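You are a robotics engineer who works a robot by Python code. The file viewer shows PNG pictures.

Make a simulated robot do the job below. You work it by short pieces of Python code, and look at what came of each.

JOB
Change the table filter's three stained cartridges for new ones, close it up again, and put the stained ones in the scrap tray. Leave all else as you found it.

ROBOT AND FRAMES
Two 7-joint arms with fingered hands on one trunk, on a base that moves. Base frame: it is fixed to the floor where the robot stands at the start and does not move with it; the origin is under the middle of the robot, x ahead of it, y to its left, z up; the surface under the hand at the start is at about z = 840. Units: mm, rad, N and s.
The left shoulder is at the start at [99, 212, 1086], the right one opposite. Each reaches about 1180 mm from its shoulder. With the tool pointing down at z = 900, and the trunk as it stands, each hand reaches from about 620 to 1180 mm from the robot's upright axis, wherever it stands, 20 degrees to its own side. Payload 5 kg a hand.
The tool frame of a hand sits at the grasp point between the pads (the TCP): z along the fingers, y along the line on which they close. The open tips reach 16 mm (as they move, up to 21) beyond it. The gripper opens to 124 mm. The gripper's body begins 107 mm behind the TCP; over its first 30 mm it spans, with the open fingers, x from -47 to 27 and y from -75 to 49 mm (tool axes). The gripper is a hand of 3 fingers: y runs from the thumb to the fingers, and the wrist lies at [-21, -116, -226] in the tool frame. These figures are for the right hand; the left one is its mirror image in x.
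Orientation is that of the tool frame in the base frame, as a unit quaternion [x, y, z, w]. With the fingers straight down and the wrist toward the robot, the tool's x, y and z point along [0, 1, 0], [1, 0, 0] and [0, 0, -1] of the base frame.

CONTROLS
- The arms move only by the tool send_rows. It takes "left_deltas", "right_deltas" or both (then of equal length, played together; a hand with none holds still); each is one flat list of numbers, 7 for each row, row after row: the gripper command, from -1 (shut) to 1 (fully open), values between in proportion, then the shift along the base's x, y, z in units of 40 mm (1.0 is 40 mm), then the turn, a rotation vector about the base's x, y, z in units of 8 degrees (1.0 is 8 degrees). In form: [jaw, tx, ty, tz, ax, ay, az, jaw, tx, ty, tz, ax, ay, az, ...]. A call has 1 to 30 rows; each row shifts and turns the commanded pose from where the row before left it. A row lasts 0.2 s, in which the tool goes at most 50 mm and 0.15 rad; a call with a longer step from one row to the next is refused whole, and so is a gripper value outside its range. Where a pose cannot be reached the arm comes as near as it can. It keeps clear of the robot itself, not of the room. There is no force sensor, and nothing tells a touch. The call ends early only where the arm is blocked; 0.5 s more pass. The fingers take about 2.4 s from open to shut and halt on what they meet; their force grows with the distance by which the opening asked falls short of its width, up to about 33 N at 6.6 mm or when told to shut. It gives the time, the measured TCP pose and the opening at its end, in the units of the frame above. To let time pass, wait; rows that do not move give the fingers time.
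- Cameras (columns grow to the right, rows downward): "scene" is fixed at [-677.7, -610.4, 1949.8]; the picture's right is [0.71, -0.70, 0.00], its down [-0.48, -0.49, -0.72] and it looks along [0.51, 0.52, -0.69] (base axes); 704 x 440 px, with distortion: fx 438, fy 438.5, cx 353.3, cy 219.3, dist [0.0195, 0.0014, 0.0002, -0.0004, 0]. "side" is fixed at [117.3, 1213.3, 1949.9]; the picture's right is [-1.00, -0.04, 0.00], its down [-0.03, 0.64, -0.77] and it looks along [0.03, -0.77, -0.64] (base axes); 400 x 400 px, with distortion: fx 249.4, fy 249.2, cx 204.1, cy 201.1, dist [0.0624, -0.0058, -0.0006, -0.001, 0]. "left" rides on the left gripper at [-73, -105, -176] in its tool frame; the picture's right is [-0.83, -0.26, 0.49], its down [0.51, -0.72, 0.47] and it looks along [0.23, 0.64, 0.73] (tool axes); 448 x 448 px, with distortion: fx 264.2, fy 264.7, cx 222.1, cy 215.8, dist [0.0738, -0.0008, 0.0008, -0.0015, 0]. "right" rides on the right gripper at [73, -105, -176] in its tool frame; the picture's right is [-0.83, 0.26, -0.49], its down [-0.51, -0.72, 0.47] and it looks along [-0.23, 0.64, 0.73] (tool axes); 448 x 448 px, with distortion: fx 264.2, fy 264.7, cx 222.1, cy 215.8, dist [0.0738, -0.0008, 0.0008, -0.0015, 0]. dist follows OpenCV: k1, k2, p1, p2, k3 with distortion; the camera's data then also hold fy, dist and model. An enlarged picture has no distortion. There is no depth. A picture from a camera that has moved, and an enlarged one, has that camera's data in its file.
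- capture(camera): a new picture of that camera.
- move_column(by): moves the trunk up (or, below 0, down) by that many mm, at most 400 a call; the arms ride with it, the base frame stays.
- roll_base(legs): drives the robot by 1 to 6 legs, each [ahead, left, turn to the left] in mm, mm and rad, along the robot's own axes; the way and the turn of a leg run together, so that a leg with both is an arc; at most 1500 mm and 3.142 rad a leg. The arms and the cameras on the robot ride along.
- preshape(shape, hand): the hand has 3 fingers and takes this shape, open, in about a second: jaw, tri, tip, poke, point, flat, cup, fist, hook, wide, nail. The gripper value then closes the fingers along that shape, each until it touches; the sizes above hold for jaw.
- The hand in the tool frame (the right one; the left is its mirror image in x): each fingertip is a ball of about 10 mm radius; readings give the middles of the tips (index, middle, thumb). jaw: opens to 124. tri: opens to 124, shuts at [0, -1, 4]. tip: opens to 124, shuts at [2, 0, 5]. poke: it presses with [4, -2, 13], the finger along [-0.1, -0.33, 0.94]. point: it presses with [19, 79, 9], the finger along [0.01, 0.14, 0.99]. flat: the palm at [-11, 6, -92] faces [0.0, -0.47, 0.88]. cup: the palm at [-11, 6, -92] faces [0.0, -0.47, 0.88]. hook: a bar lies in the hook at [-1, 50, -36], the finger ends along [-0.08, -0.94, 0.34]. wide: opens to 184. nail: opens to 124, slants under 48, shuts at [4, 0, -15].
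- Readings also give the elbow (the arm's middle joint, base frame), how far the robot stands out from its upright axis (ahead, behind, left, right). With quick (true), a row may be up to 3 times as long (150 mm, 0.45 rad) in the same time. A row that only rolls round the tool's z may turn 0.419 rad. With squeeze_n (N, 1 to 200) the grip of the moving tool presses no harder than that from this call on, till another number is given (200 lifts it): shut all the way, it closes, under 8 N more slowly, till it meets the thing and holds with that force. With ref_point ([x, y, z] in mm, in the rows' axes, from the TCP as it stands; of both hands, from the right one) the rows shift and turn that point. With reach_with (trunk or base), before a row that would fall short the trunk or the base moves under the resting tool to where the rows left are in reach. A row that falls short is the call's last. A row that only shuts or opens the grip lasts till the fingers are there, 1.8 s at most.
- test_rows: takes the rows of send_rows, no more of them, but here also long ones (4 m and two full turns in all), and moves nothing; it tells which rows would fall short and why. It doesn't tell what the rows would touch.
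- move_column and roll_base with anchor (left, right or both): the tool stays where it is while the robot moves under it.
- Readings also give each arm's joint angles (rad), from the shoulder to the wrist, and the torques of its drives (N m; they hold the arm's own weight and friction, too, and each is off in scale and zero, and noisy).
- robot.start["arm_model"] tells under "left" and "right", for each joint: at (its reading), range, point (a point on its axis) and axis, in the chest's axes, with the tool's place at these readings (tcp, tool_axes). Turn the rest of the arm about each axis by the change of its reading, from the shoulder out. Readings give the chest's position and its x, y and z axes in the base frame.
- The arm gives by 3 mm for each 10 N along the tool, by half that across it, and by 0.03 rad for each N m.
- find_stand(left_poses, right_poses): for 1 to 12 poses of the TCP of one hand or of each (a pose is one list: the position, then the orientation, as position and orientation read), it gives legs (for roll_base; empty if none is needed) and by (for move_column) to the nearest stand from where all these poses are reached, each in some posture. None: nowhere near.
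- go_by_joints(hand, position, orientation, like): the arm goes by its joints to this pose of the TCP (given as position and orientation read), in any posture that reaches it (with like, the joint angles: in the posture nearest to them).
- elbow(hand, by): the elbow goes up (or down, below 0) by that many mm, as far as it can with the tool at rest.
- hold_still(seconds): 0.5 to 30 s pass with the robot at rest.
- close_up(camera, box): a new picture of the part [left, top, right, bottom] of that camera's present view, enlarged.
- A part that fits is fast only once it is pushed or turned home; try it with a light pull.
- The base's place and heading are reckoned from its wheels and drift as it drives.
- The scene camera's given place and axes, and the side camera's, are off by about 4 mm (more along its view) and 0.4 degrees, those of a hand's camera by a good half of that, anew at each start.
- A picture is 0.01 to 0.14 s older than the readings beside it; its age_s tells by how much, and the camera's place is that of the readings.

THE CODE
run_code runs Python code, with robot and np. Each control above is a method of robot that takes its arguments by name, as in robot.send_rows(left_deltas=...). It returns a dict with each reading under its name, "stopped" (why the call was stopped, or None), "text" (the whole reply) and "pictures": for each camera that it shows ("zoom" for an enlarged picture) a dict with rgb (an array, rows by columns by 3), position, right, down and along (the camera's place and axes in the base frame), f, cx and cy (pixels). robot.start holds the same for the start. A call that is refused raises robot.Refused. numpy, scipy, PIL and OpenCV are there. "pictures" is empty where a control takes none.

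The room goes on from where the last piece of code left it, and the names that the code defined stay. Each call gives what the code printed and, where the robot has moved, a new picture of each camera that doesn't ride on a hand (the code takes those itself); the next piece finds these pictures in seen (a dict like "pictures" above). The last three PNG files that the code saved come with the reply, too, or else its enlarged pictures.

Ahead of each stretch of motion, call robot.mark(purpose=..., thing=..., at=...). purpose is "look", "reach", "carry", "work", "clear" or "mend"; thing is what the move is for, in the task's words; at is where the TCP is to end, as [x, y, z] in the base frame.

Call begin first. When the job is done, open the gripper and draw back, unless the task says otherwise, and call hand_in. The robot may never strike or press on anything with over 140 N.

Request:
begin()

```text
The code runs in /workdir/runs/start0.
time_s: 0.0
left_position: [768.5, 91.6, 1154.0]
left_orientation: [0.707, 0.707, 0.0, 0.0]
left_finger_gap: 123.5
left_shape: jaw
left_fingertips: [[-9.6, 71.2, 3.9], [15.9, 71.0, 4.2], [-0.2, -72.2, 2.2]]
left_joint angles: [2.122, 0.494, -0.785, 1.787, 0.979, -2.011, 0.902]
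left_joint torques: [45.73, -3.52, 13.1, 1.19, -0.18, 1.66, -0.13]
left_elbow: [535.0, 417.9, 1077.9]
right_position: [576.7, -386.0, 1163.3]
right_orientation: [0.707, 0.707, 0.0, 0.0]
right_finger_gap: 123.6
right_shape: jaw
right_fingertips: [[8.5, 70.8, 4.0], [-15.9, 71.7, 5.9], [0.2, -71.9, 1.7]]
right_joint angles: [0.768, 1.955, 0.38, 2.128, 1.78, -1.264, 0.691]
right_joint torques: [17.05, 34.82, 12.84, -9.57, -0.69, 1.11, -0.09]
right_elbow: [105.8, -649.6, 1280.9]
trunk travel left (down, up): [-275.0, 288.0]
robot x, y, heading: [-0.9, -0.1, -0.002]
stands out: [863.0, 297.0, 509.0, 745.0]
chest position: [82.1, 0.4, 1097.3]
chest axes: [[0.8074, 0.0, -0.59], [0.0, 1.0, 0.0], [0.59, 0.0, 0.8074]]
at 0 s; pictures: scene, side
```

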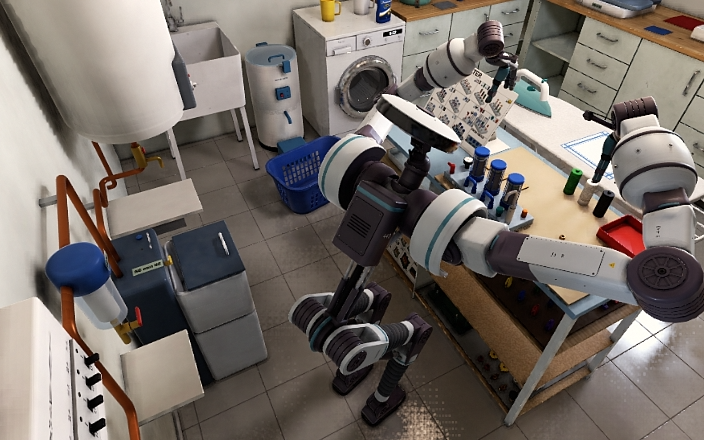

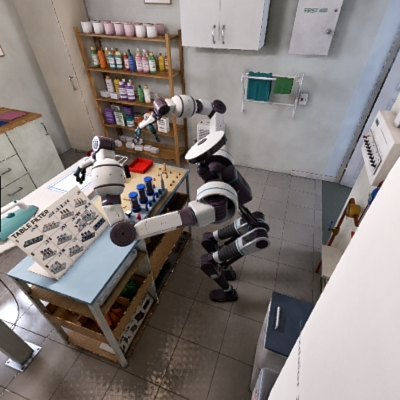

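```python
from PIL import Image
import json
def save(p,name):
    Image.fromarray(p['rgb']).save(name)
r=robot.close_up(camera='scene',box=[430,130,560,240]); z1=r['pictures']['zoom']; save(z1,'a.png')
print(r['text']); print({k:v for k,v in z1.items() if k!='rgb'}, z1['rgb'].shape)
r=robot.close_up(camera='scene',box=[420,50,530,160]); z2=r['pictures']['zoom']; save(z2,'b.png')
r=robot.close_up(camera='side',box=[10,185,110,285]); z3=r['pictures']['zoom']; save(z3,'c.png')
print(robot.start.keys())
print(robot.start['arm_model'])
```

```text
4.02 times; it has an f, cx and cy of its own
{'position': array([-677.7, -610.4, 1949.8]), 'right': array([ 0.7123, -0.7019,  0.    ]), 'down': array([-0.4844, -0.4916, -0.7236]), 'along': array([ 0.5079,  0.5154, -0.6902]), 'f': 1761.9, 'cx': -216.3, 'cy': 358.3, 'age_s': 0.02} (442, 704, 3)
dict_keys(['stopped', 'text', 'time_s', 'left_position', 'left_orientation', 'left_finger_gap', 'left_shape', 'left_fingertips', 'left_joint angles', 'left_joint torques', 'left_elbow', 'right_position', 'right_orientation', 'right_finger_gap', 'right_shape', 'right_fingertips', 'right_joint angles', 'right_joint torques', 'right_elbow', 'trunk travel left (down, up)', 'robot x, y, heading', 'stands out', 'chest position', 'chest axes', 'pictures', 'arm_model'])
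{'left': {'at': [2.12215, 0.4934, -0.78557, 1.78757, 0.97913, -2.0101, 0.90199], 'range': [[-1.15192, 2.96706], [-0.40143, 2.56563], [-2.56563, 2.56563], [0.03491, 2.51327], [-2.86234, 2.86234], [-2.00713, 2.00713], [-3.00197, 3.00197]], 'point': [[20.0, 127.9, 0.0], [20.0, 211.7, 0.0], [127.7, 279.7, 66.2], [375.8, 415.9, 248.7], [366.9, 327.4, 364.1], [293.5, 114.1, 562.4], [346.2, 114.1, 546.5]], 'axis': [[0.0, -1.0, 0.0], [-0.5239, 0.0, 0.8518], [-0.7502, -0.4736, -0.4614], [0.6557, -0.6227, -0.4269], [0.2445, 0.7101, -0.6603], [-0.2273, -0.62, -0.751], [-0.9571, 0.0, 0.2897]], 'slides': [False, False, False, False, False, False, False], 'tcp': [520.1, 92.8, 448.7], 'tool_axes': [[0.0, 1.0, 0.0], [0.8073, 0.0, 0.5901], [0.5901, 0.0, -0.8073]]}, 'right': {'at': [0.76794, 1.95459, 0.38066, 2.12721, 1.77936, -1.26414, 0.69115], 'range': [[-1.15192, 2.96706], [-0.40143, 2.56563], [-2.56563, 2.56563], [0.03491, 2.51327], [-2.86234, 2.86234], [-2.00713, 2.00713], [-3.00197, 3.00197]], 'point': [[20.0, -128.0, 0.0], [20.0, -211.7, 0.0], [-17.3, -344.8, 38.6], [-89.1, -650.3, 160.9], [-18.0, -590.1, 273.1], [132.5, -407.5, 458.0], [185.1, -407.5, 442.1]], 'axis': [[0.0, -1.0, 0.0], [-0.7193, 0.0, -0.6947], [-0.2601, -0.9272, 0.2693], [-0.8653, 0.3477, 0.3612], [0.5013, 0.6079, 0.6158], [0.1846, -0.7704, 0.6102], [0.9573, 0.0002, -0.2892]], 'slides': [False, False, False, False, False, False, False], 'tcp': [359.1, -386.1, 344.3], 'tool_axes': [[-0.0003, 1.0, -0.0001], [0.8071, 0.0003, 0.5904], [0.5904, 0.0001, -0.8071]]}}
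at 0 s; pictures: a.png, b.png, c.png
```

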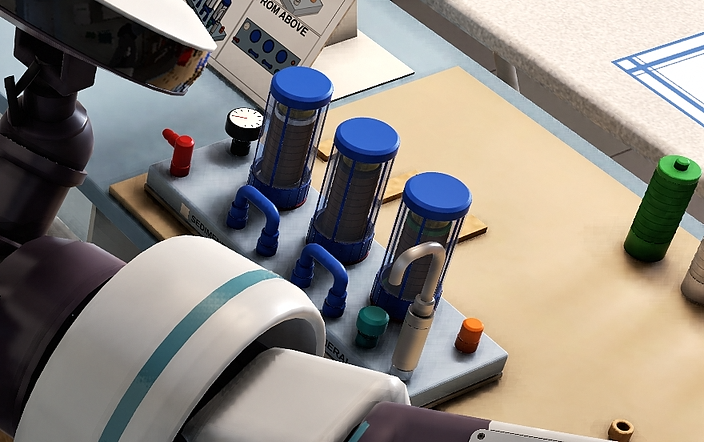

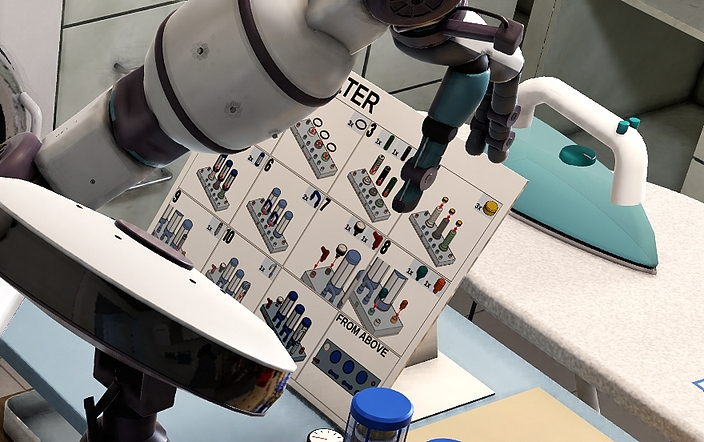

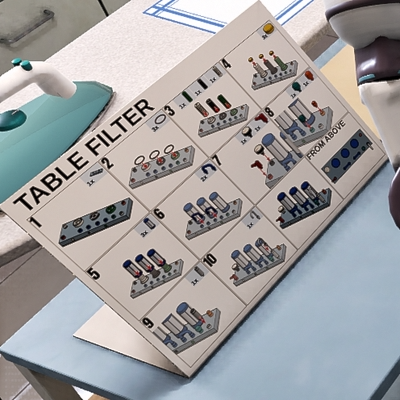

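```python
r=robot.capture(camera='left'); pl=r['pictures']['left']; save(pl,'a.png')
r=robot.capture(camera='right'); pr=r['pictures']['right']; save(pr,'b.png')
r=robot.close_up(camera='scene',box=[540,150,680,280]); z4=r['pictures']['zoom']; save(z4,'c.png')
for p in (pl,pr): print({k:v for k,v in p.items() if k!='rgb'})
print({k:v for k,v in robot.start['pictures']['scene'].items() if k!='rgb'})
```

```text
{'position': array([ 664. ,   20.5, 1328.9]), 'right': array([-0.2627, -0.8294, -0.493 ]), 'down': array([-0.7216,  0.5081, -0.4701]), 'along': array([ 0.6404,  0.2322, -0.7321]), 'f': 264.2, 'cx': 222.1, 'cy': 215.8, 'fy': 264.7, 'dist': array([ 0.0738, -0.0008,  0.0008, -0.0015,  0.    ]), 'model': 'radial', 'age_s': 0.032}
{'position': array([ 471.3, -314. , 1339.9]), 'right': array([ 0.2619, -0.8296,  0.4932]), 'down': array([-0.7209, -0.5079, -0.4716]), 'along': array([ 0.6417, -0.232 , -0.731 ]), 'f': 264.2, 'cx': 222.1, 'cy': 215.8, 'fy': 264.7, 'dist': array([ 0.0738, -0.0008,  0.0008, -0.0015,  0.    ]), 'model': 'radial', 'age_s': 0.047}
{'position': array([-677.7, -610.4, 1949.8]), 'right': array([ 0.7123, -0.7019,  0.    ]), 'down': array([-0.4844, -0.4916, -0.7236]), 'along': array([ 0.5079,  0.5154, -0.6902]), 'f': 438.0, 'cx': 353.3, 'cy': 219.3, 'fy': 438.5, 'dist': array([ 0.0195,  0.0014,  0.0002, -0.0004,  0.    ]), 'model': 'radial', 'age_s': 0.02}
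at 0 s; pictures: a.png, b.png, c.png
```

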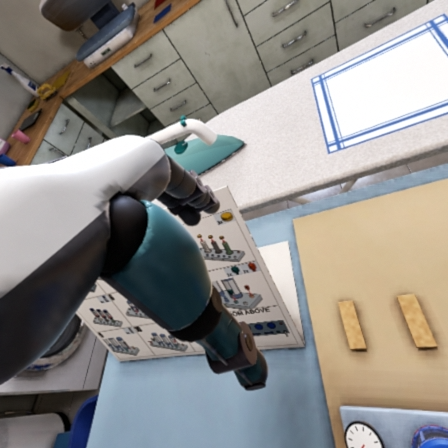

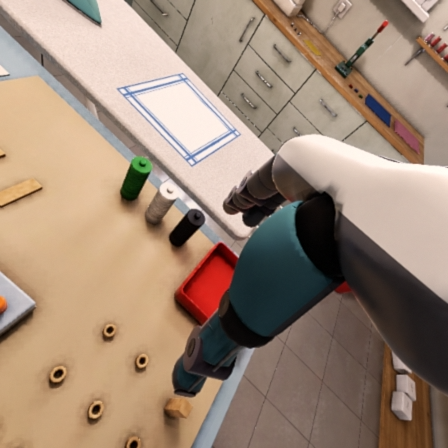

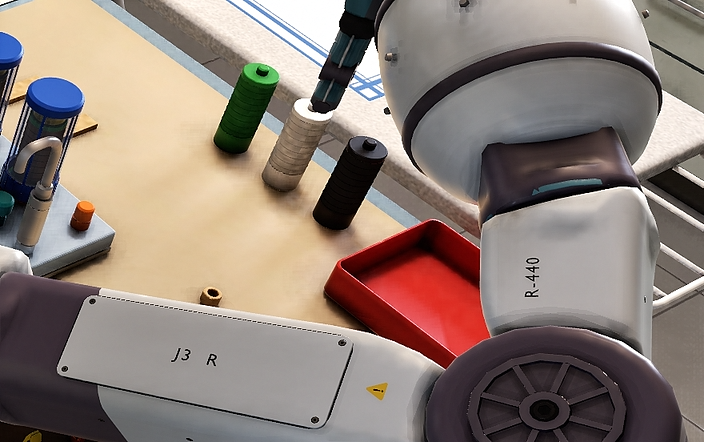

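```python
def cu(cam,box,name,scale=1):
    r=robot.close_up(camera=cam,box=box); p=r['pictures']['zoom']
    im=Image.fromarray(p['rgb'])
    if scale!=1: im=im.resize((int(im.width*scale),int(im.height*scale)),Image.LANCZOS)
    im.save(name); return p
a=cu('side',[30,188,96,254],'a.png',2.5)
b=cu('side',[12,210,78,276],'b.png',2.5)
c=cu('scene',[435,62,520,152],'c.png',2)
```

```text
at 0 s; pictures: a.png, b.png, c.png
```

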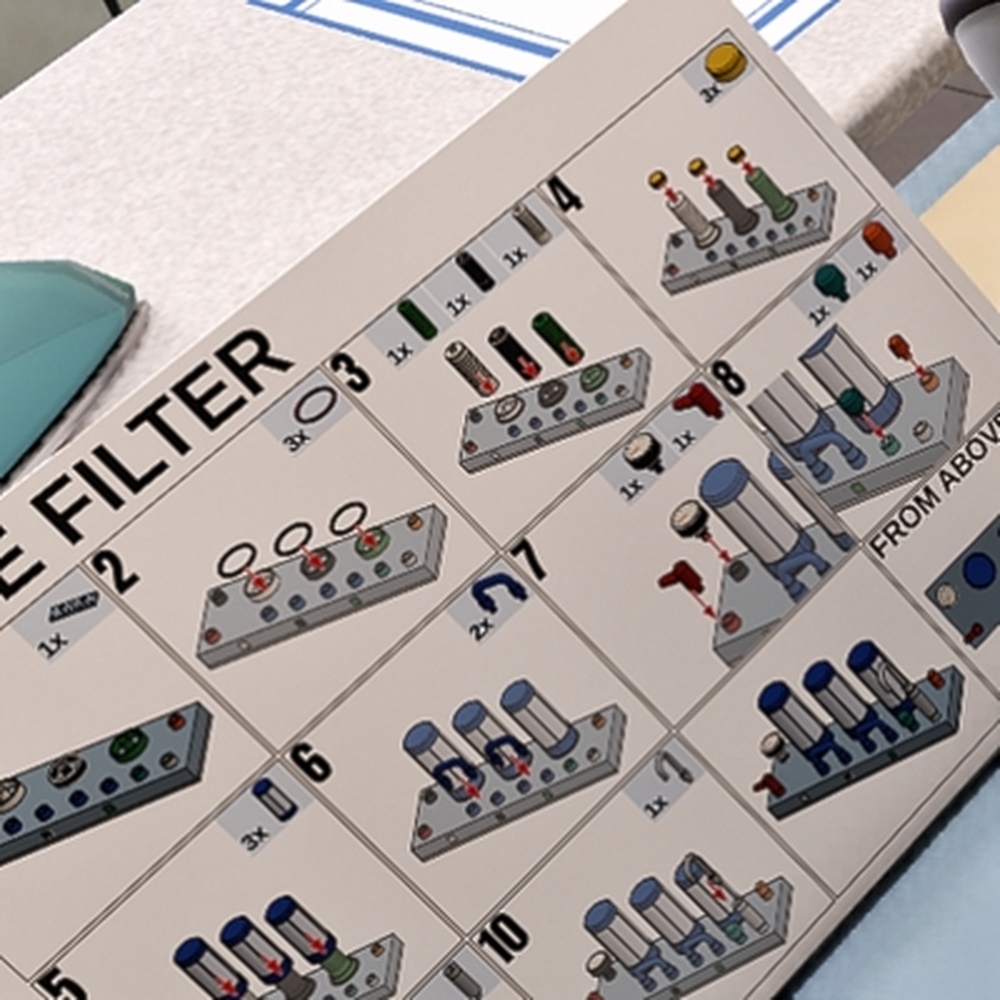

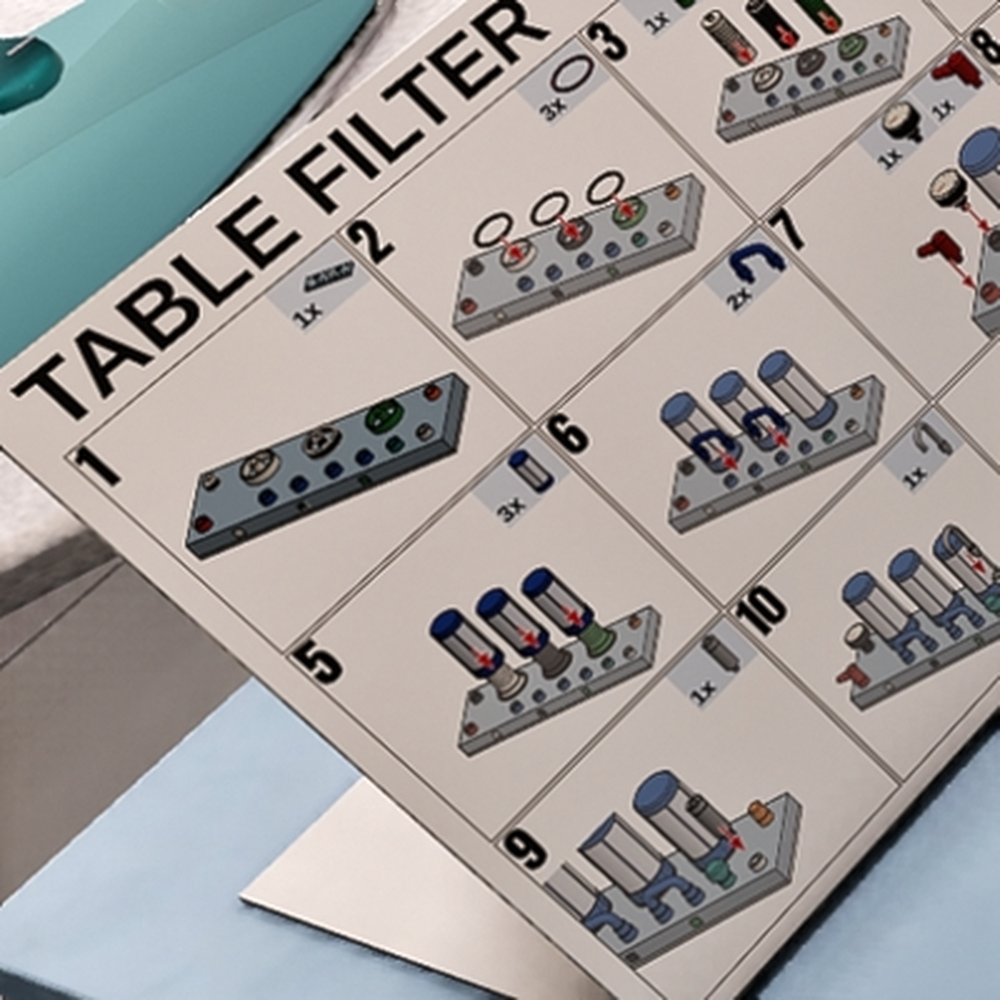

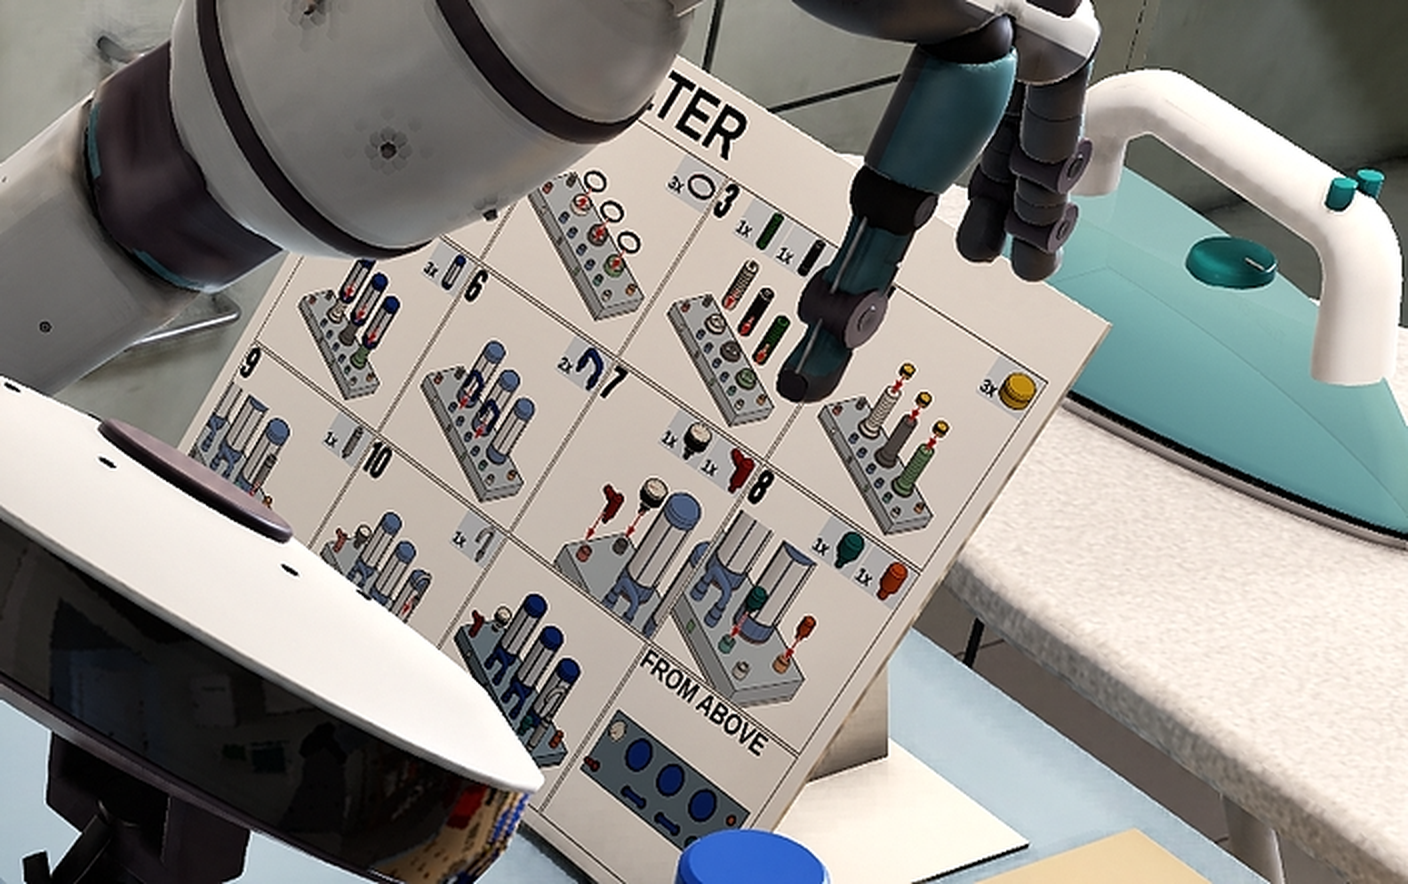

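```python
a=cu('left',[185,190,310,355],'a.png',2.2)
b=cu('side',[115,150,195,230],'b.png',2.5)
c=cu('left',[70,270,220,370],'c.png',2)
```

```text
at 0 s; pictures: a.png, b.png, c.png
```

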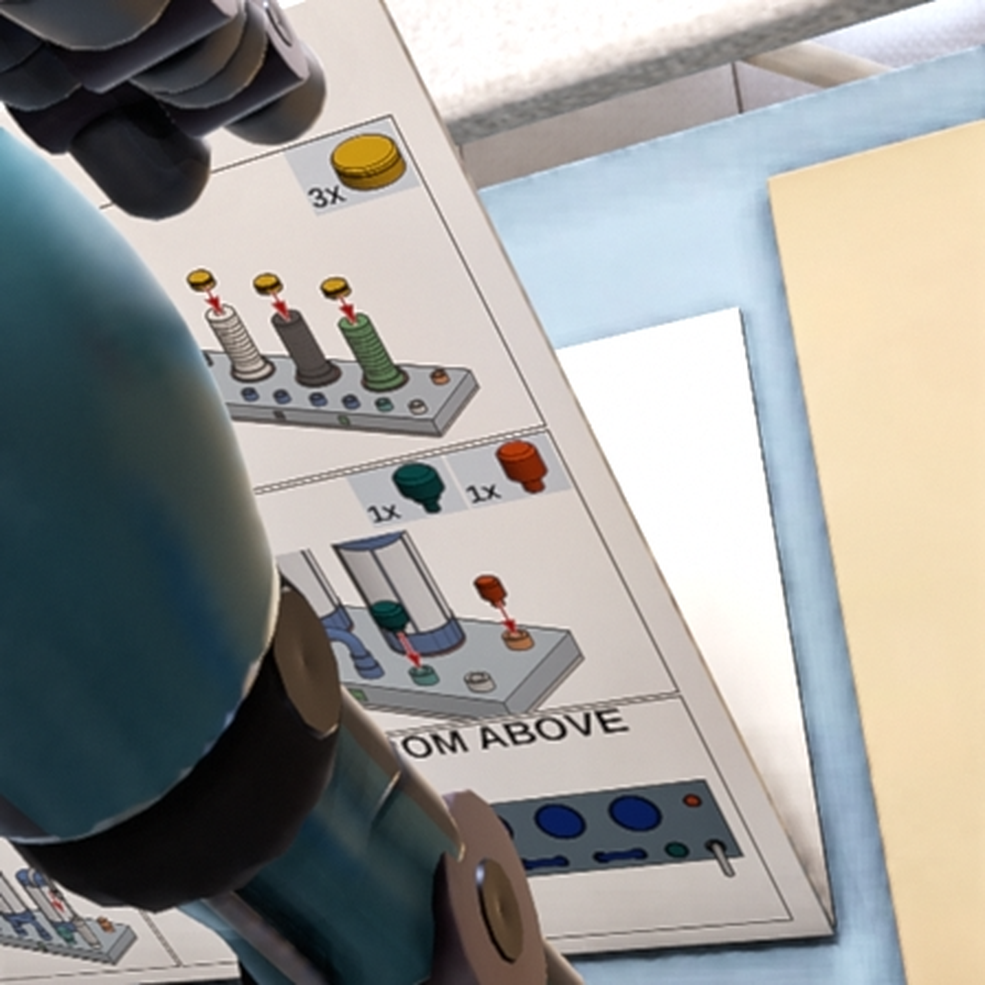

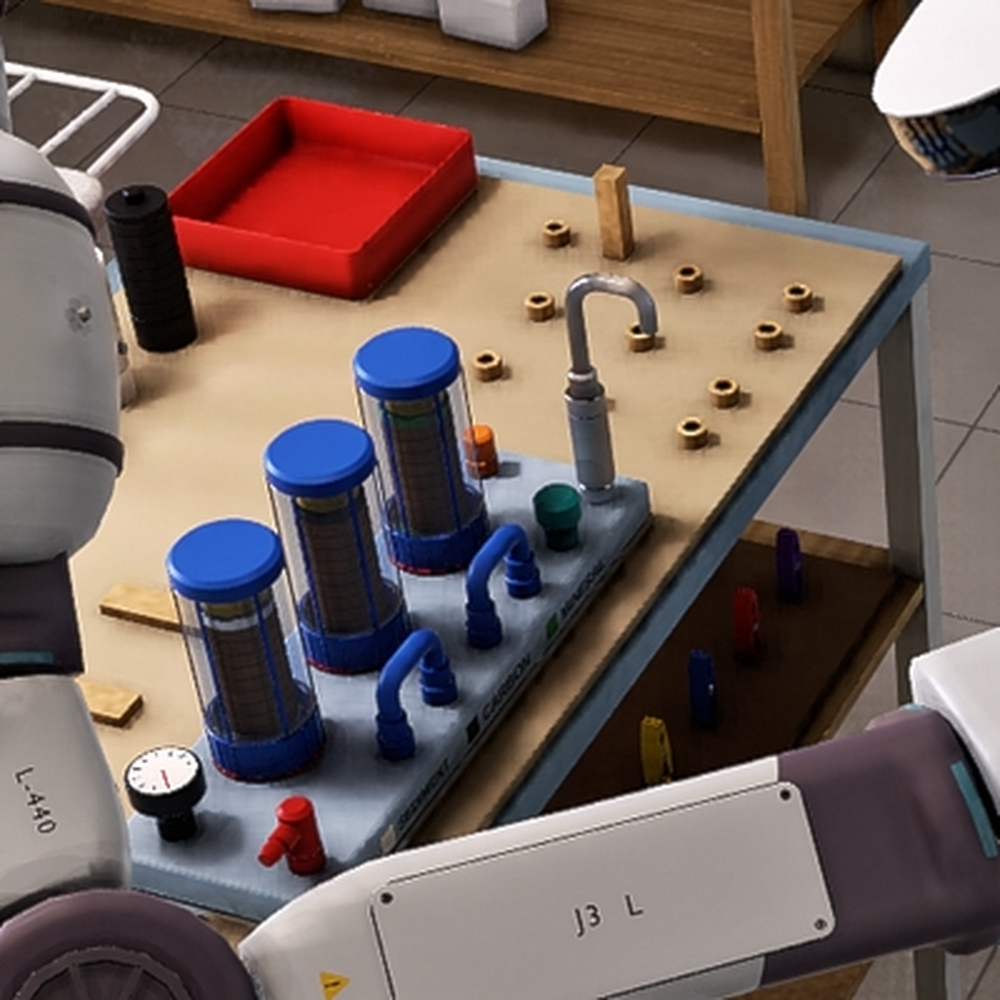

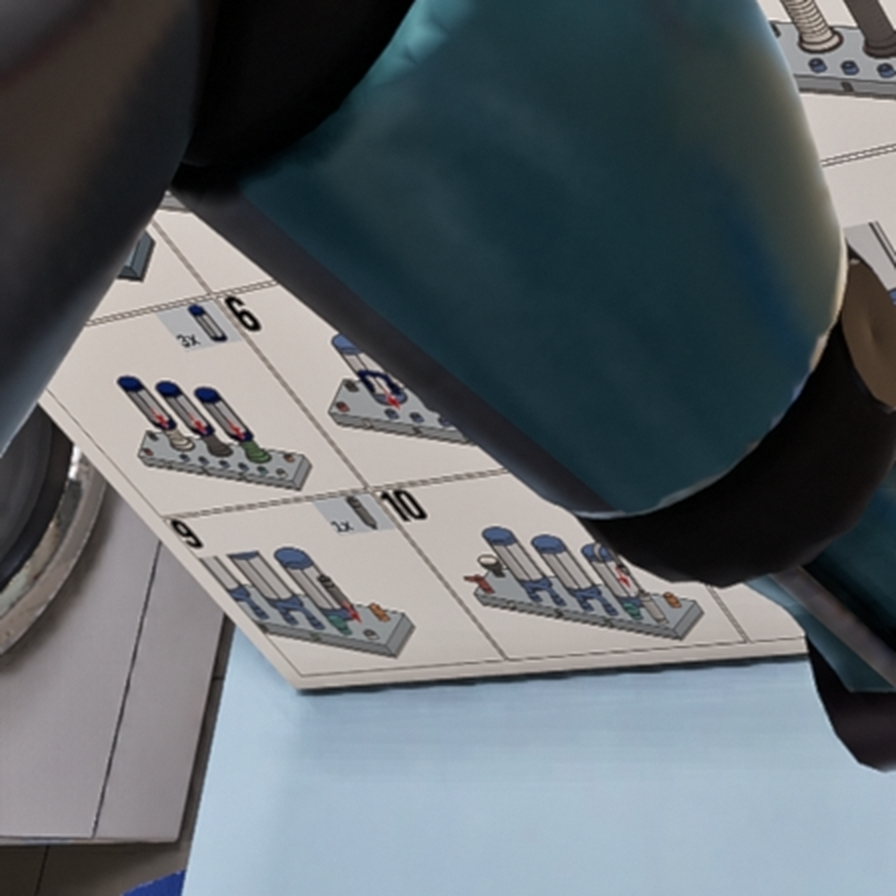

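```python
s1=cu('scene',[455,135,535,215],'a.png',2)
s2=cu('side',[122,170,172,226],'b.png',2.5)
s3=cu('right',[0,140,250,448],'c.png',2.5)
for p in (s1,s2,s3): print({k:v for k,v in p.items() if k!='rgb'}, p['rgb'].shape)
```

```text
{'position': array([-677.7, -610.4, 1949.8]), 'right': array([ 0.7123, -0.7019,  0.    ]), 'down': array([-0.4844, -0.4916, -0.7236]), 'along': array([ 0.5079,  0.5154, -0.6902]), 'f': 2426.0, 'cx': -431.0, 'cy': 465.5, 'age_s': 0.02} (442, 704, 3)
{'position': array([ 117.3, 1213.3, 1949.9]), 'right': array([-0.9991, -0.0416,  0.    ]), 'down': array([-0.0266,  0.6376, -0.7699]), 'along': array([ 0.0321, -0.7693, -0.6381]), 'f': 1784.5, 'cx': 605.9, 'cy': 222.0, 'age_s': 0.045} (400, 400, 3)
{'position': array([ 471.3, -314. , 1339.9]), 'right': array([ 0.2619, -0.8296,  0.4932]), 'down': array([-0.7209, -0.5079, -0.4716]), 'along': array([ 0.6417, -0.232 , -0.731 ]), 'f': 401.0, 'cx': 336.9, 'cy': 114.0, 'age_s': 0.047} (448, 448, 3)
at 0 s; pictures: a.png, b.png, c.png
```

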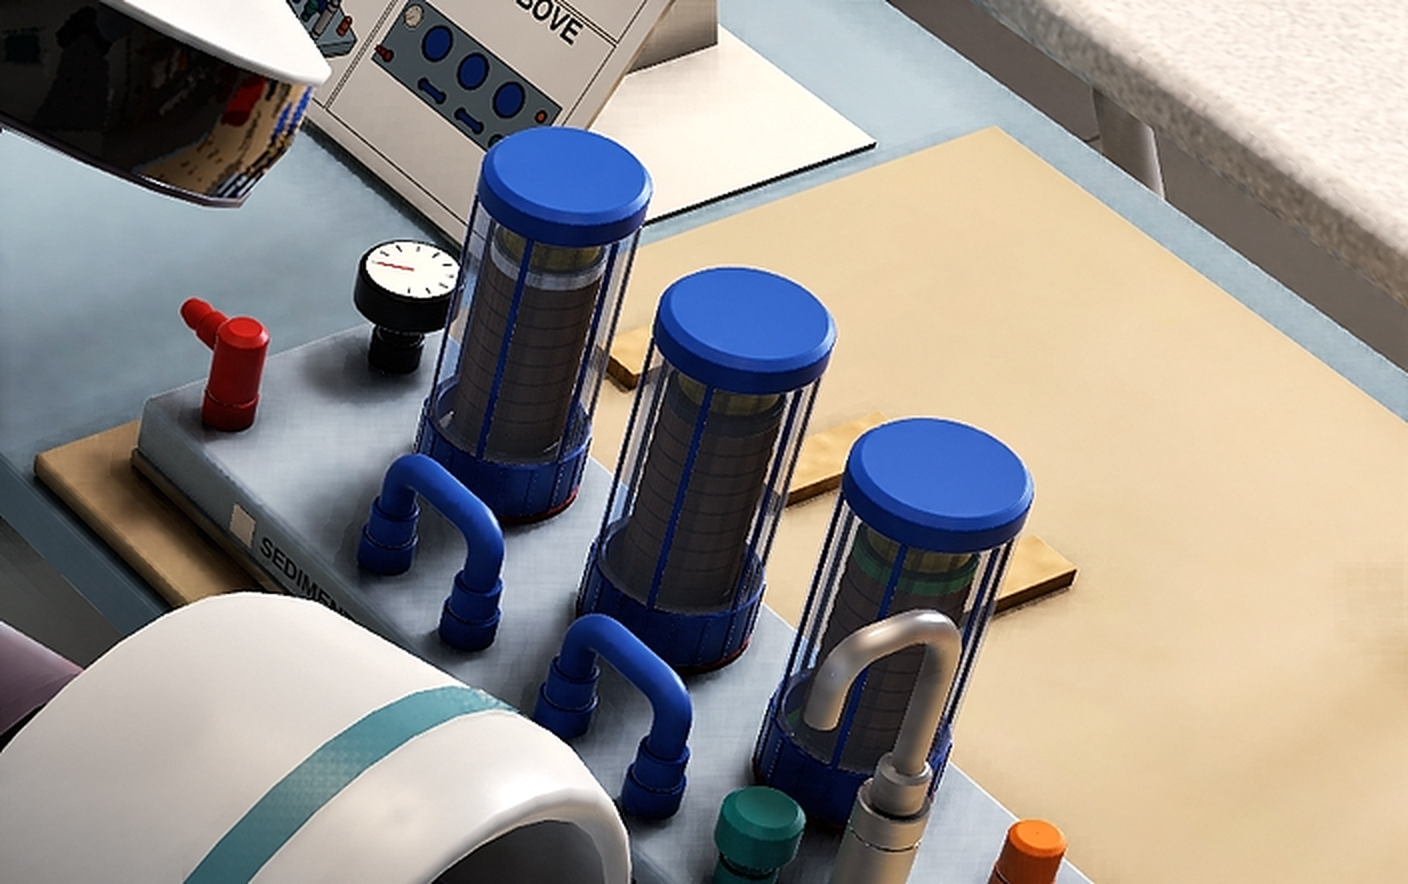

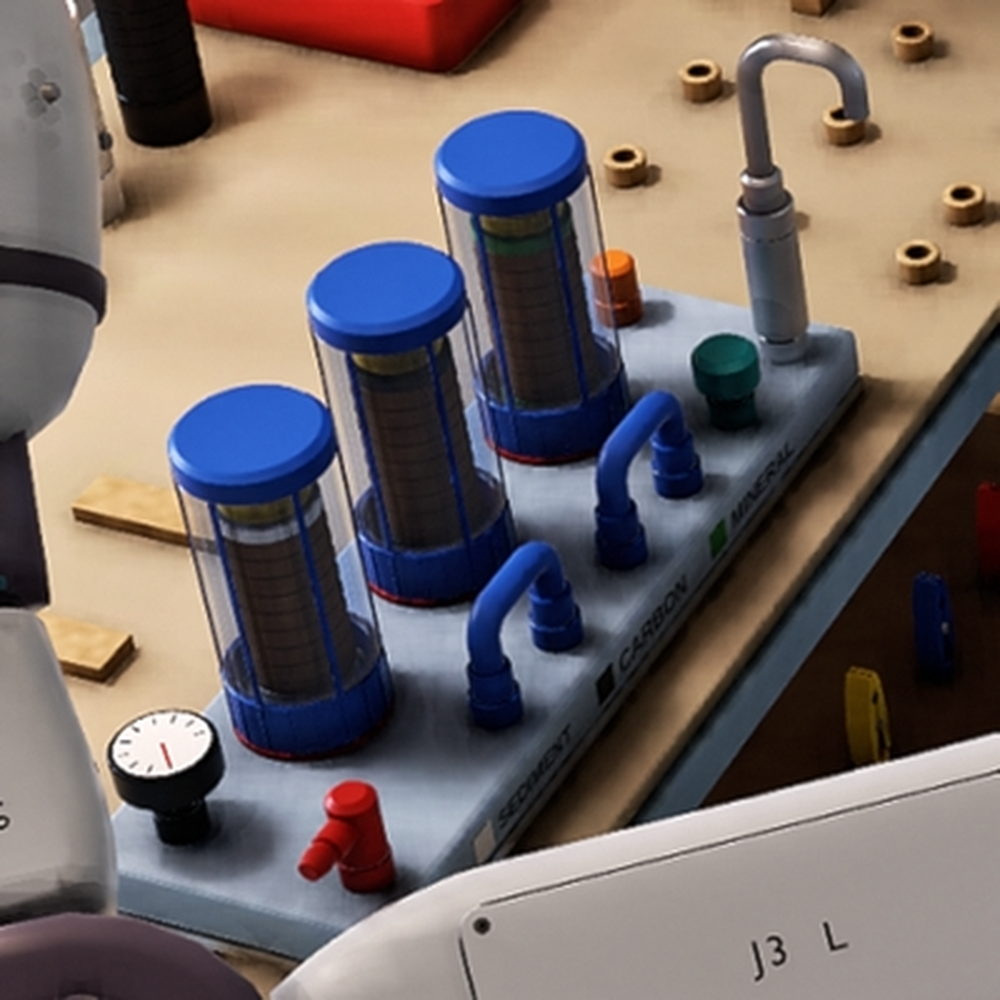

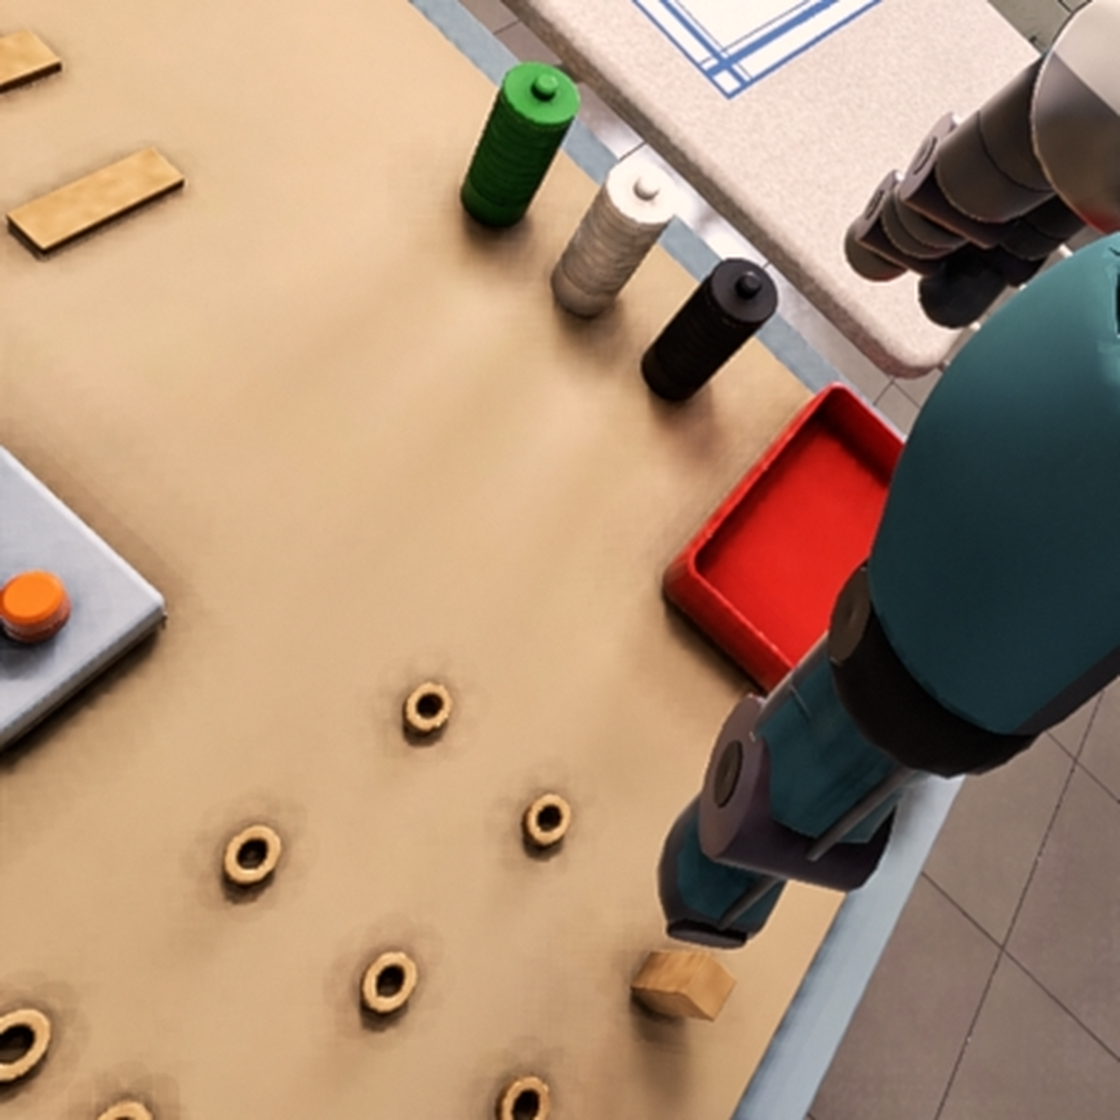

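```python
import cv2
from scipy.spatial.transform import Rotation as Rot
np.set_printoptions(precision=1,suppress=True,linewidth=160)
def ray(p,uv,s=1):
    u,v=(np.array(uv,float)+0.5)/s-0.5
    if 'dist' in p and p.get('dist') is not None:
        K=np.array([[p['f'],0,p['cx']],[0,p.get('fy',p['f']),p['cy']],[0,0,1]])
        x,y=cv2.undistortPoints(np.array([[[u,v]]]),K,np.array(p['dist']))[0,0]
    else:
        x,y=(u-p['cx'])/p['f'],(v-p['cy'])/p['f']
    d=np.array(p['along'])+x*np.array(p['right'])+y*np.array(p['down'])
    return np.array(p['position'],float),d/np.linalg.norm(d)
def tri(*rays):
    A=np.zeros((3,3));b=np.zeros(3)
    for o,d in rays:
        M=np.eye(3)-np.outer(d,d);A+=M;b+=M@o
    X=np.linalg.solve(A,b)
    return X,np.array([np.linalg.norm(np.cross(X-o,d)) for o,d in rays])
def onz(r,z):
    o,d=r; return o+d*(z-o[2])/d[2]
def proj(p,X,s=1):
    X=np.atleast_2d(X)-p['position']
    c=np.stack([X@p['right'],X@p['down'],X@p['along']],1)
    if 'dist' in p and p.get('dist') is not None:
        K=np.array([[p['f'],0,p['cx']],[0,p.get('fy',p['f']),p['cy']],[0,0,1]])
        uv=cv2.projectPoints(c,np.zeros(3),np.zeros(3),K,np.array(p['dist']))[0][:,0]
    else:
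        uv=c[:,:2]/c[:,2:]*p['f']+[p['cx'],p['cy']]
    return (uv+0.5)*s-0.5
for n,u,v in [('H1',(566,175),(251,430)),('H2',(745,315),(386,287)),('H3',(940,468),(511,155)),('gauge',(410,268),(165,746)),('red',(242,330),(351,796)),('teal',(760,813),(725,355)),('orange',(1036,835),(614,263)),('slat2 cornerR',(1076,569),(73,510))]:
    print(n,*tri(ray(s1,u,2),ray(s2,v,2.5)))
for n,u,v in [('green',(262,68),(545,84)),('white',(316,105),(647,185)),('black',(370,143),(749,283)),('ring',(211,293),(428,705)),('orange',(83,206),(33,598)),('traycorner',(337,263),(690,568))]:
    print(n,*tri(ray(z4,u),ray(s3,v,2.5)))
```

```text
H1 [ 607.7   18.5 1006.3] [6.5 6.5]
H2 [ 581.2  -66.4 1006.4] [6.9 6.9]
H3 [ 554.9 -152.2 1005.9] [7.3 7.3]
gauge [637.6  83.9 918.5] [7.7 7.7]
red [567.3 105.5 916.9] [7.1 7.1]
teal [ 485.7 -157.2  909.4] [6.2 6.2]
orange [ 542.9 -222.5  905.1] [6.8 6.8]
slat2 cornerR [ 751.3 -137.1  842. ] [8.8 8.8]
green [ 810.  -263.   968.2] [4.8 4.8]
white [ 799.5 -328.5  959. ] [6.3 6.3]
black [ 783.7 -394.7  954.3] [5.7 5.7]
ring [ 569.9 -360.5  865.5] [4.4 4.4]
orange [ 540.1 -222.7  914.2] [2.1 2.1]
traycorner [ 663.1 -436.3  895. ] [5. 5.]
at 0 s; pictures: none, as the robot has not moved
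```

```python
R0=Rot.from_quat([np.sqrt(.5),np.sqrt(.5),0,0])
def ori(yaw_deg,tilt=0): return Rot.from_euler('z',yaw_deg,degrees=True)*Rot.from_euler('y',-tilt,degrees=True)*R0
st=robot.start
def testpose(hand,pts,st):
    p=np.array(st[hand+'_position']);R=Rot.from_quat(st[hand+'_orientation']);rows=[]
    for q,Rq in pts:
        q=np.array(q,float)
        rows+= [1.0,*((q-p)/40),*((Rq*R.inv()).as_rotvec()/np.radians(8))]
        p,R=q,Rq
    r=robot.test_rows(**{hand+'_deltas':[float(x) for x in rows]})
    return r['text']
H=np.array([[607.7,18.5],[581.2,-66.4],[554.9,-152.2]])
for hand in ('left','right'):
    for i in range(3):
        print(hand,i,testpose(hand,[([*H[i],1140],ori(-17)),([*H[i],950],ori(-17))],st))
print(testpose('right',[([810,-263,1100],ori(0)),([810,-263,920],ori(0)),([740,-530,1000],ori(-17)),([740,-530,900],ori(-17))],st))
fs=robot.find_stand(left_poses=[[*H[i],z,*ori(-17).as_quat()] for i in range(3) for z in (980,1140)],right_poses=[[*H[i],z,*ori(-17).as_quat()] for i in range(3) for z in (950,1140)]+[[810,-263,920,*ori(0).as_quat()],[740,-530,900,*ori(-17).as_quat()]])
print(fs['text'])
```

```text
left 0 every row is in reach
left fingertips at the last pose, as now bent (base frame): [[672.0, -10.0, 945.0], [679.0, 14.0, 944.0], [538.0, 41.0, 947.0]]
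left 1 every row is in reach
left fingertips at the last pose, as now bent (base frame): [[645.0, -95.0, 945.0], [653.0, -71.0, 944.0], [511.0, -44.0, 947.0]]
left 2 every row is in reach
left fingertips at the last pose, as now bent (base frame): [[619.0, -180.0, 945.0], [626.0, -156.0, 944.0], [485.0, -130.0, 947.0]]
right 0 right hand would fall short: row 1, 2 (row 1: joint 2 at its end (1 is at the shoulder); short by 34.0 mm and 0.017 rad; another posture of the arm reaches the last pose; with reach_with the robot looks for a place from which the rows are in reach)
right fingertips at the last pose, as now bent (base frame): [[677.0, 6.0, 947.0], [671.0, -18.0, 946.0], [538.0, 39.0, 949.0]]
right 1 every row is in reach
right fingertips at the last pose, as now bent (base frame): [[651.0, -79.0, 947.0], [645.0, -103.0, 946.0], [512.0, -46.0, 949.0]]
right 2 every row is in reach
right fingertips at the last pose, as now bent (base frame): [[625.0, -164.0, 947.0], [618.0, -189.0, 946.0], [485.0, -131.0, 949.0]]
every row is in reach
right fingertips at the last pose, as now bent (base frame): [[810.0, -542.0, 897.0], [803.0, -566.0, 896.0], [670.0, -509.0, 899.0]]
legs: []
by: 0.0
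at 0 s; pictures: scene, side
```

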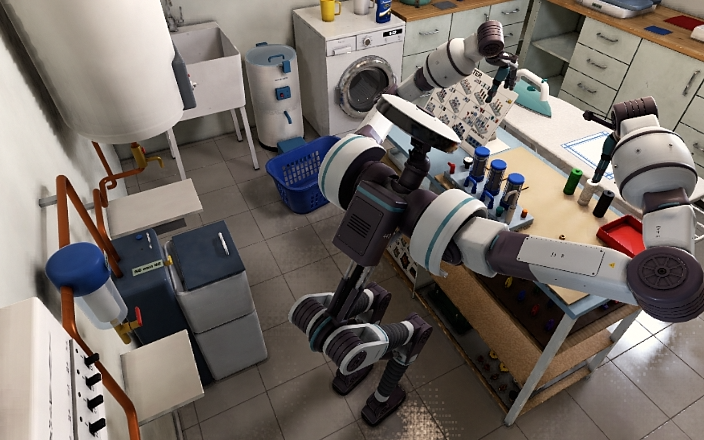

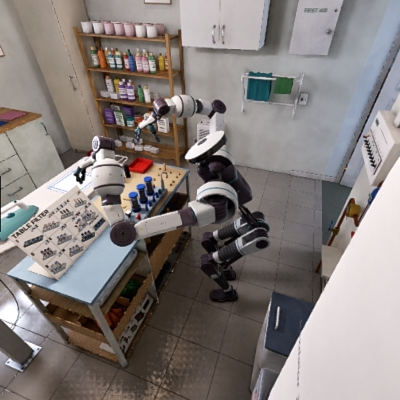

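```python
from scipy.optimize import least_squares
AM=robot.start['arm_model']
def fk(hand,q,chest=None,full=False):
    m=AM[hand]
    cp,ca=chest if chest is not None else (np.array(st['chest position']),np.array(st['chest axes']).T)
    R=np.eye(3);t=np.zeros(3);pts=[]
    for i in range(7):
        a=np.array(m['axis'][i]);a=a/np.linalg.norm(a);p=np.array(m['point'][i])
        pts.append(R@p+t)
        Ri=Rot.from_rotvec(a*(q[i]-m['at'][i])).as_matrix()
        t=R@(p-Ri@p)+t;R=R@Ri
    P=ca@(R@np.array(m['tcp'])+t)+cp; RR=ca@R@np.array(m['tool_axes']).T
    if full: return P,RR,np.array([ca@x+cp for x in pts])
    return P,RR
for h in ('left','right'):
    P,RR,pts=fk(h,st[h+'_joint angles'],full=True);print(P,RR.round(2),pts)
def ik(hand,P,R,q0,chest=None,w=0.5):
    rg=np.array(AM[hand]['range']);mid=rg.mean(1);half=(rg[:,1]-rg[:,0])/2
    Rm=R.as_matrix()
    def f(q):
        p,r=fk(hand,q,chest)
        return np.r_[p-P,300*Rot.from_matrix(r@Rm.T).as_rotvec(),w*((q-mid)/half)**5]
    s=least_squares(f,np.clip(q0,rg[:,0]+1e-3,rg[:,1]-1e-3),bounds=(rg[:,0],rg[:,1]),max_nfev=200)
    return s.x,np.linalg.norm(s.fun[:6]),np.min(np.minimum(s.x-rg[:,0],rg[:,1]-s.x))
cp0=np.array(st['chest position']);ca0=np.array(st['chest axes']).T
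for name,ch in [('now',(cp0,ca0)),('up120',(cp0+[0,0,120],ca0)),('up120 less bow',(cp0+[-60,0,120],Rot.from_euler('y',20,degrees=True).as_matrix()))]:
    print(name)
    for hand in ('left','right'):
        for i in range(3):
            for z in (960,1140):
                q,e,mg=ik(hand,np.array([*H[i],z]),ori(-17),np.array(st[hand+'_joint angles']),ch,w=2)
                print(hand,i,z,np.array2string(q,precision=2),round(e,1),round(mg,2),fk(hand,q,ch,True)[2][3])
```

```text
[ 766.9   94.  1152.8] [[-0.  1. -0.]
 [ 1.  0. -0.]
 [-0. -0. -1.]] [[  98.2  128.3 1085.5]
 [  98.2  212.1 1085.5]
 [ 224.2  280.2 1075.4]
 [ 532.1  416.6 1076.3]
 [ 593.1  328.2 1174.8]
 [ 651.1  115.1 1378.3]
 [ 684.3  115.1 1334.4]]
[ 574.9 -385.4 1163. ] [[-0.  1. -0.]
 [ 1.  0. -0.]
 [-0. -0. -1.]] [[  98.2 -127.6 1085.5]
 [  98.2 -211.3 1085.5]
 [  90.9 -344.4 1138.7]
 [ 105.1 -649.8 1279.9]
 [ 228.7 -589.6 1328.4]
 [ 459.3 -406.8 1388.6]
 [ 492.3 -406.8 1344.7]]
now
left 0 960 [ 2.34  0.75 -1.46  2.31  1.17 -1.46  1.28] 0.0 0.21 [ 468.5  512.1 1140.6]
left 0 1140 [ 2.54  0.69 -1.26  2.12  1.48 -1.61  1.15] 0.0 0.39 [ 463.   490.9 1224.7]
left 1 960 [ 2.4   0.54 -1.51  2.28  1.16 -1.5   1.46] 0.0 0.23 [ 517.1  428.9 1173.3]
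left 1 1140 [ 2.58  0.51 -1.29  2.1   1.47 -1.64  1.3 ] 0.0 0.37 [ 497.7  416.4 1255.4]
left 2 960 [ 2.45  0.33 -1.55  2.21  1.18 -1.53  1.61] 0.0 0.31 [ 547.7  334.  1200.8]
left 2 1140 [ 2.62  0.32 -1.31  2.03  1.46 -1.65  1.43] 0.0 0.35 [ 520.   331.3 1280.7]
right 0 960 [-0.69  2.57  1.57  2.26  1.22 -1.74  1.93] 23.6 0.0 [ 505.8 -441.8 1190.2]
right 0 1140 [-0.32  2.57  1.57  2.1   1.56 -1.69  1.77] 26.4 0.0 [ 440.3 -441.8 1330.5]
right 1 960 [-0.44  2.45  1.33  2.38  1.3  -1.6   1.96] 0.0 0.11 [ 446.1 -488.4 1265.5]
right 1 1140 [-0.1   2.46  1.37  2.19  1.65 -1.6   1.72] 0.0 0.11 [ 367.4 -485.3 1373. ]
right 2 960 [-0.23  2.25  1.12  2.5   1.3  -1.48  1.87] 0.0 0.02 [ 356.7 -562.8 1285. ]
right 2 1140 [ 0.11  2.28  1.16  2.29  1.69 -1.51  1.6 ] 0.0 0.22 [ 278.3 -552.1 1371.2]
up120
left 0 960 [ 2.16  0.76 -1.58  2.33  0.9  -1.39  1.34] 0.0 0.18 [ 470.4  514.5 1190.9]
left 0 1140 [ 2.41  0.74 -1.38  2.26  1.29 -1.51  1.24] 0.0 0.25 [ 466.7  507.7 1289.4]
left 1 960 [ 2.25  0.54 -1.67  2.31  0.9  -1.44  1.54] 0.0 0.21 [ 527.1  426.4 1222.5]
left 1 1140 [ 2.46  0.54 -1.43  2.24  1.28 -1.54  1.41] 0.0 0.28 [ 510.9  427.4 1321.8]
left 2 960 [ 2.31  0.31 -1.72  2.23  0.94 -1.48  1.7 ] 0.0 0.28 [ 562.1  325.6 1251.7]
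left 2 1140 [ 2.51  0.34 -1.46  2.17  1.28 -1.57  1.55] 0.0 0.35 [ 539.1  335.8 1348.8]
right 0 960 [-0.99  2.57  1.57  2.29  0.92 -1.78  1.93] 24.0 0.0 [ 518.5 -441.8 1185.4]
right 0 1140 [-0.55  2.57  1.57  2.22  1.35 -1.71  1.89] 23.4 0.0 [ 487.6 -441.8 1364.9]
right 1 960 [-0.68  2.47  1.25  2.41  1.01 -1.61  2.06] 0.0 0.09 [ 484.2 -482.  1294.7]
right 1 1140 [-0.32  2.45  1.35  2.33  1.43 -1.59  1.89] 0.0 0.12 [ 420.4 -489.6 1426.7]
right 2 960 [-0.52  2.27  1.07  2.51  0.98 -1.49  1.99] 5.1 0.0 [ 409.1 -557.  1323.7]
right 2 1140 [-0.1   2.25  1.14  2.45  1.45 -1.47  1.79] 0.0 0.07 [ 328.4 -561.8 1438.6]
up120 less bow
left 0 960 [ 1.89  0.74 -1.6   2.2   0.92 -1.31  1.25] 0.0 0.32 [ 418.7  507.5 1197.7]
left 0 1140 [ 2.21  0.73 -1.54  2.14  1.29 -1.37  1.17] 0.0 0.38 [ 405.9  502.8 1322. ]
left 1 960 [ 1.97  0.54 -1.68  2.18  0.91 -1.36  1.44] 0.0 0.33 [ 468.6  428.8 1227.7]
left 1 1140 [ 2.26  0.55 -1.57  2.12  1.29 -1.39  1.33] 0.0 0.39 [ 443.7  429.5 1354.2]
left 2 960 [ 2.04  0.34 -1.74  2.12  0.94 -1.38  1.6 ] 0.0 0.4 [ 501.9  336.1 1257.9]
left 2 1140 [ 2.3   0.35 -1.59  2.06  1.3  -1.41  1.47] 0.0 0.45 [ 468.9  344.4 1382. ]
right 0 960 [-1.15  2.57  1.44  2.17  0.95 -1.61  1.89] 26.3 0.0 [ 460.8 -442.  1235.4]
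right 0 1140 [-0.89  2.57  1.57  2.11  1.27 -1.68  1.79] 25.8 0.0 [ 438.5 -441.8 1348. ]
right 1 960 [-0.89  2.5   1.15  2.27  1.02 -1.47  2.  ] 0.0 0.06 [ 426.8 -470.8 1328.4]
right 1 1140 [-0.63  2.47  1.31  2.21  1.37 -1.54  1.8 ] 0.0 0.1 [ 374.8 -483.3 1422. ]
right 2 960 [-0.73  2.33  0.95  2.39  0.98 -1.36  1.97] 0.0 0.12 [ 358.6 -539.1 1358.1]
right 2 1140 [-0.46  2.28  1.13  2.33  1.39 -1.44  1.71] 0.0 0.19 [ 294.3 -552.5 1433. ]
at 0 s; pictures: none, as the robot has not moved
```

```python
sc0=robot.start['pictures']['scene']; sd0=robot.start['pictures']['side']
print('softener',onz(ray(sc0,(268,360)),0),onz(ray(sc0,(205,385)),0),'basket',onz(ray(sc0,(300,212)),0),onz(ray(sc0,(335,195)),0),'feet',onz(ray(sc0,(345,385)),0),onz(ray(sc0,(378,415)),0))
# board corners
print('board TR',*tri(ray(z2,(530,180)),ray(z3,(287,-2)),ray(pl,(227,186))))
print('board BR',onz(ray(pl,(305,346)),840),'BL',onz(ray(pl,(121,362)),840),onz(ray(z3,(190,377)),840))
def topview(p,z=840,x=(400,1000),y=(-700,500),res=1):
    xs=np.arange(x[1],x[0],-res);ys=np.arange(y[1],y[0],-res)
    Y,X=np.meshgrid(ys,xs);P=np.stack([X.ravel(),Y.ravel(),np.full(X.size,z)],1).astype(float)
    uv=proj(p,P).reshape(*X.shape,2).astype(np.float32)
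    im=cv2.remap(p['rgb'],uv[...,0],uv[...,1],cv2.INTER_LINEAR)
    for gx in range(x[0],x[1]+1,100):
        r=int((x[1]-gx)/res);cv2.line(im,(0,r),(im.shape[1],r),(255,255,0),1);cv2.putText(im,str(gx),(2,r-2),0,0.45,(255,0,0),1)
    for gy in range(y[0],y[1]+1,100):
        c=int((y[1]-gy)/res);cv2.line(im,(c,0),(c,im.shape[0]),(255,255,0),1);cv2.putText(im,str(gy),(c+2,12),0,0.45,(255,0,0),1)
    return im
Image.fromarray(topview(pl)).save('a.png');Image.fromarray(topview(pr)).save('b.png')
zz=robot.close_up(camera='scene',box=[380,80,680,320])['pictures']['zoom']
Image.fromarray(topview(zz,x=(300,1000))).save('c.png')
```

```text
softener [-223.5  435.5    0. ] [-503.2  538.6    0. ] basket [ 556.7 1140.4   -0. ] [ 836.9 1105.    -0. ] feet [-45.9  85.1   0. ] [ -36.6 -114.3    0. ]
board TR [ 871.1   61.8 1114.4] [15.1 23.3 13. ]
board BR [758.  118.2 840. ] BL [878.8 515.2 840. ] [870.6 518.6 840. ]
at 0 s; pictures: a.png, b.png, c.png
```

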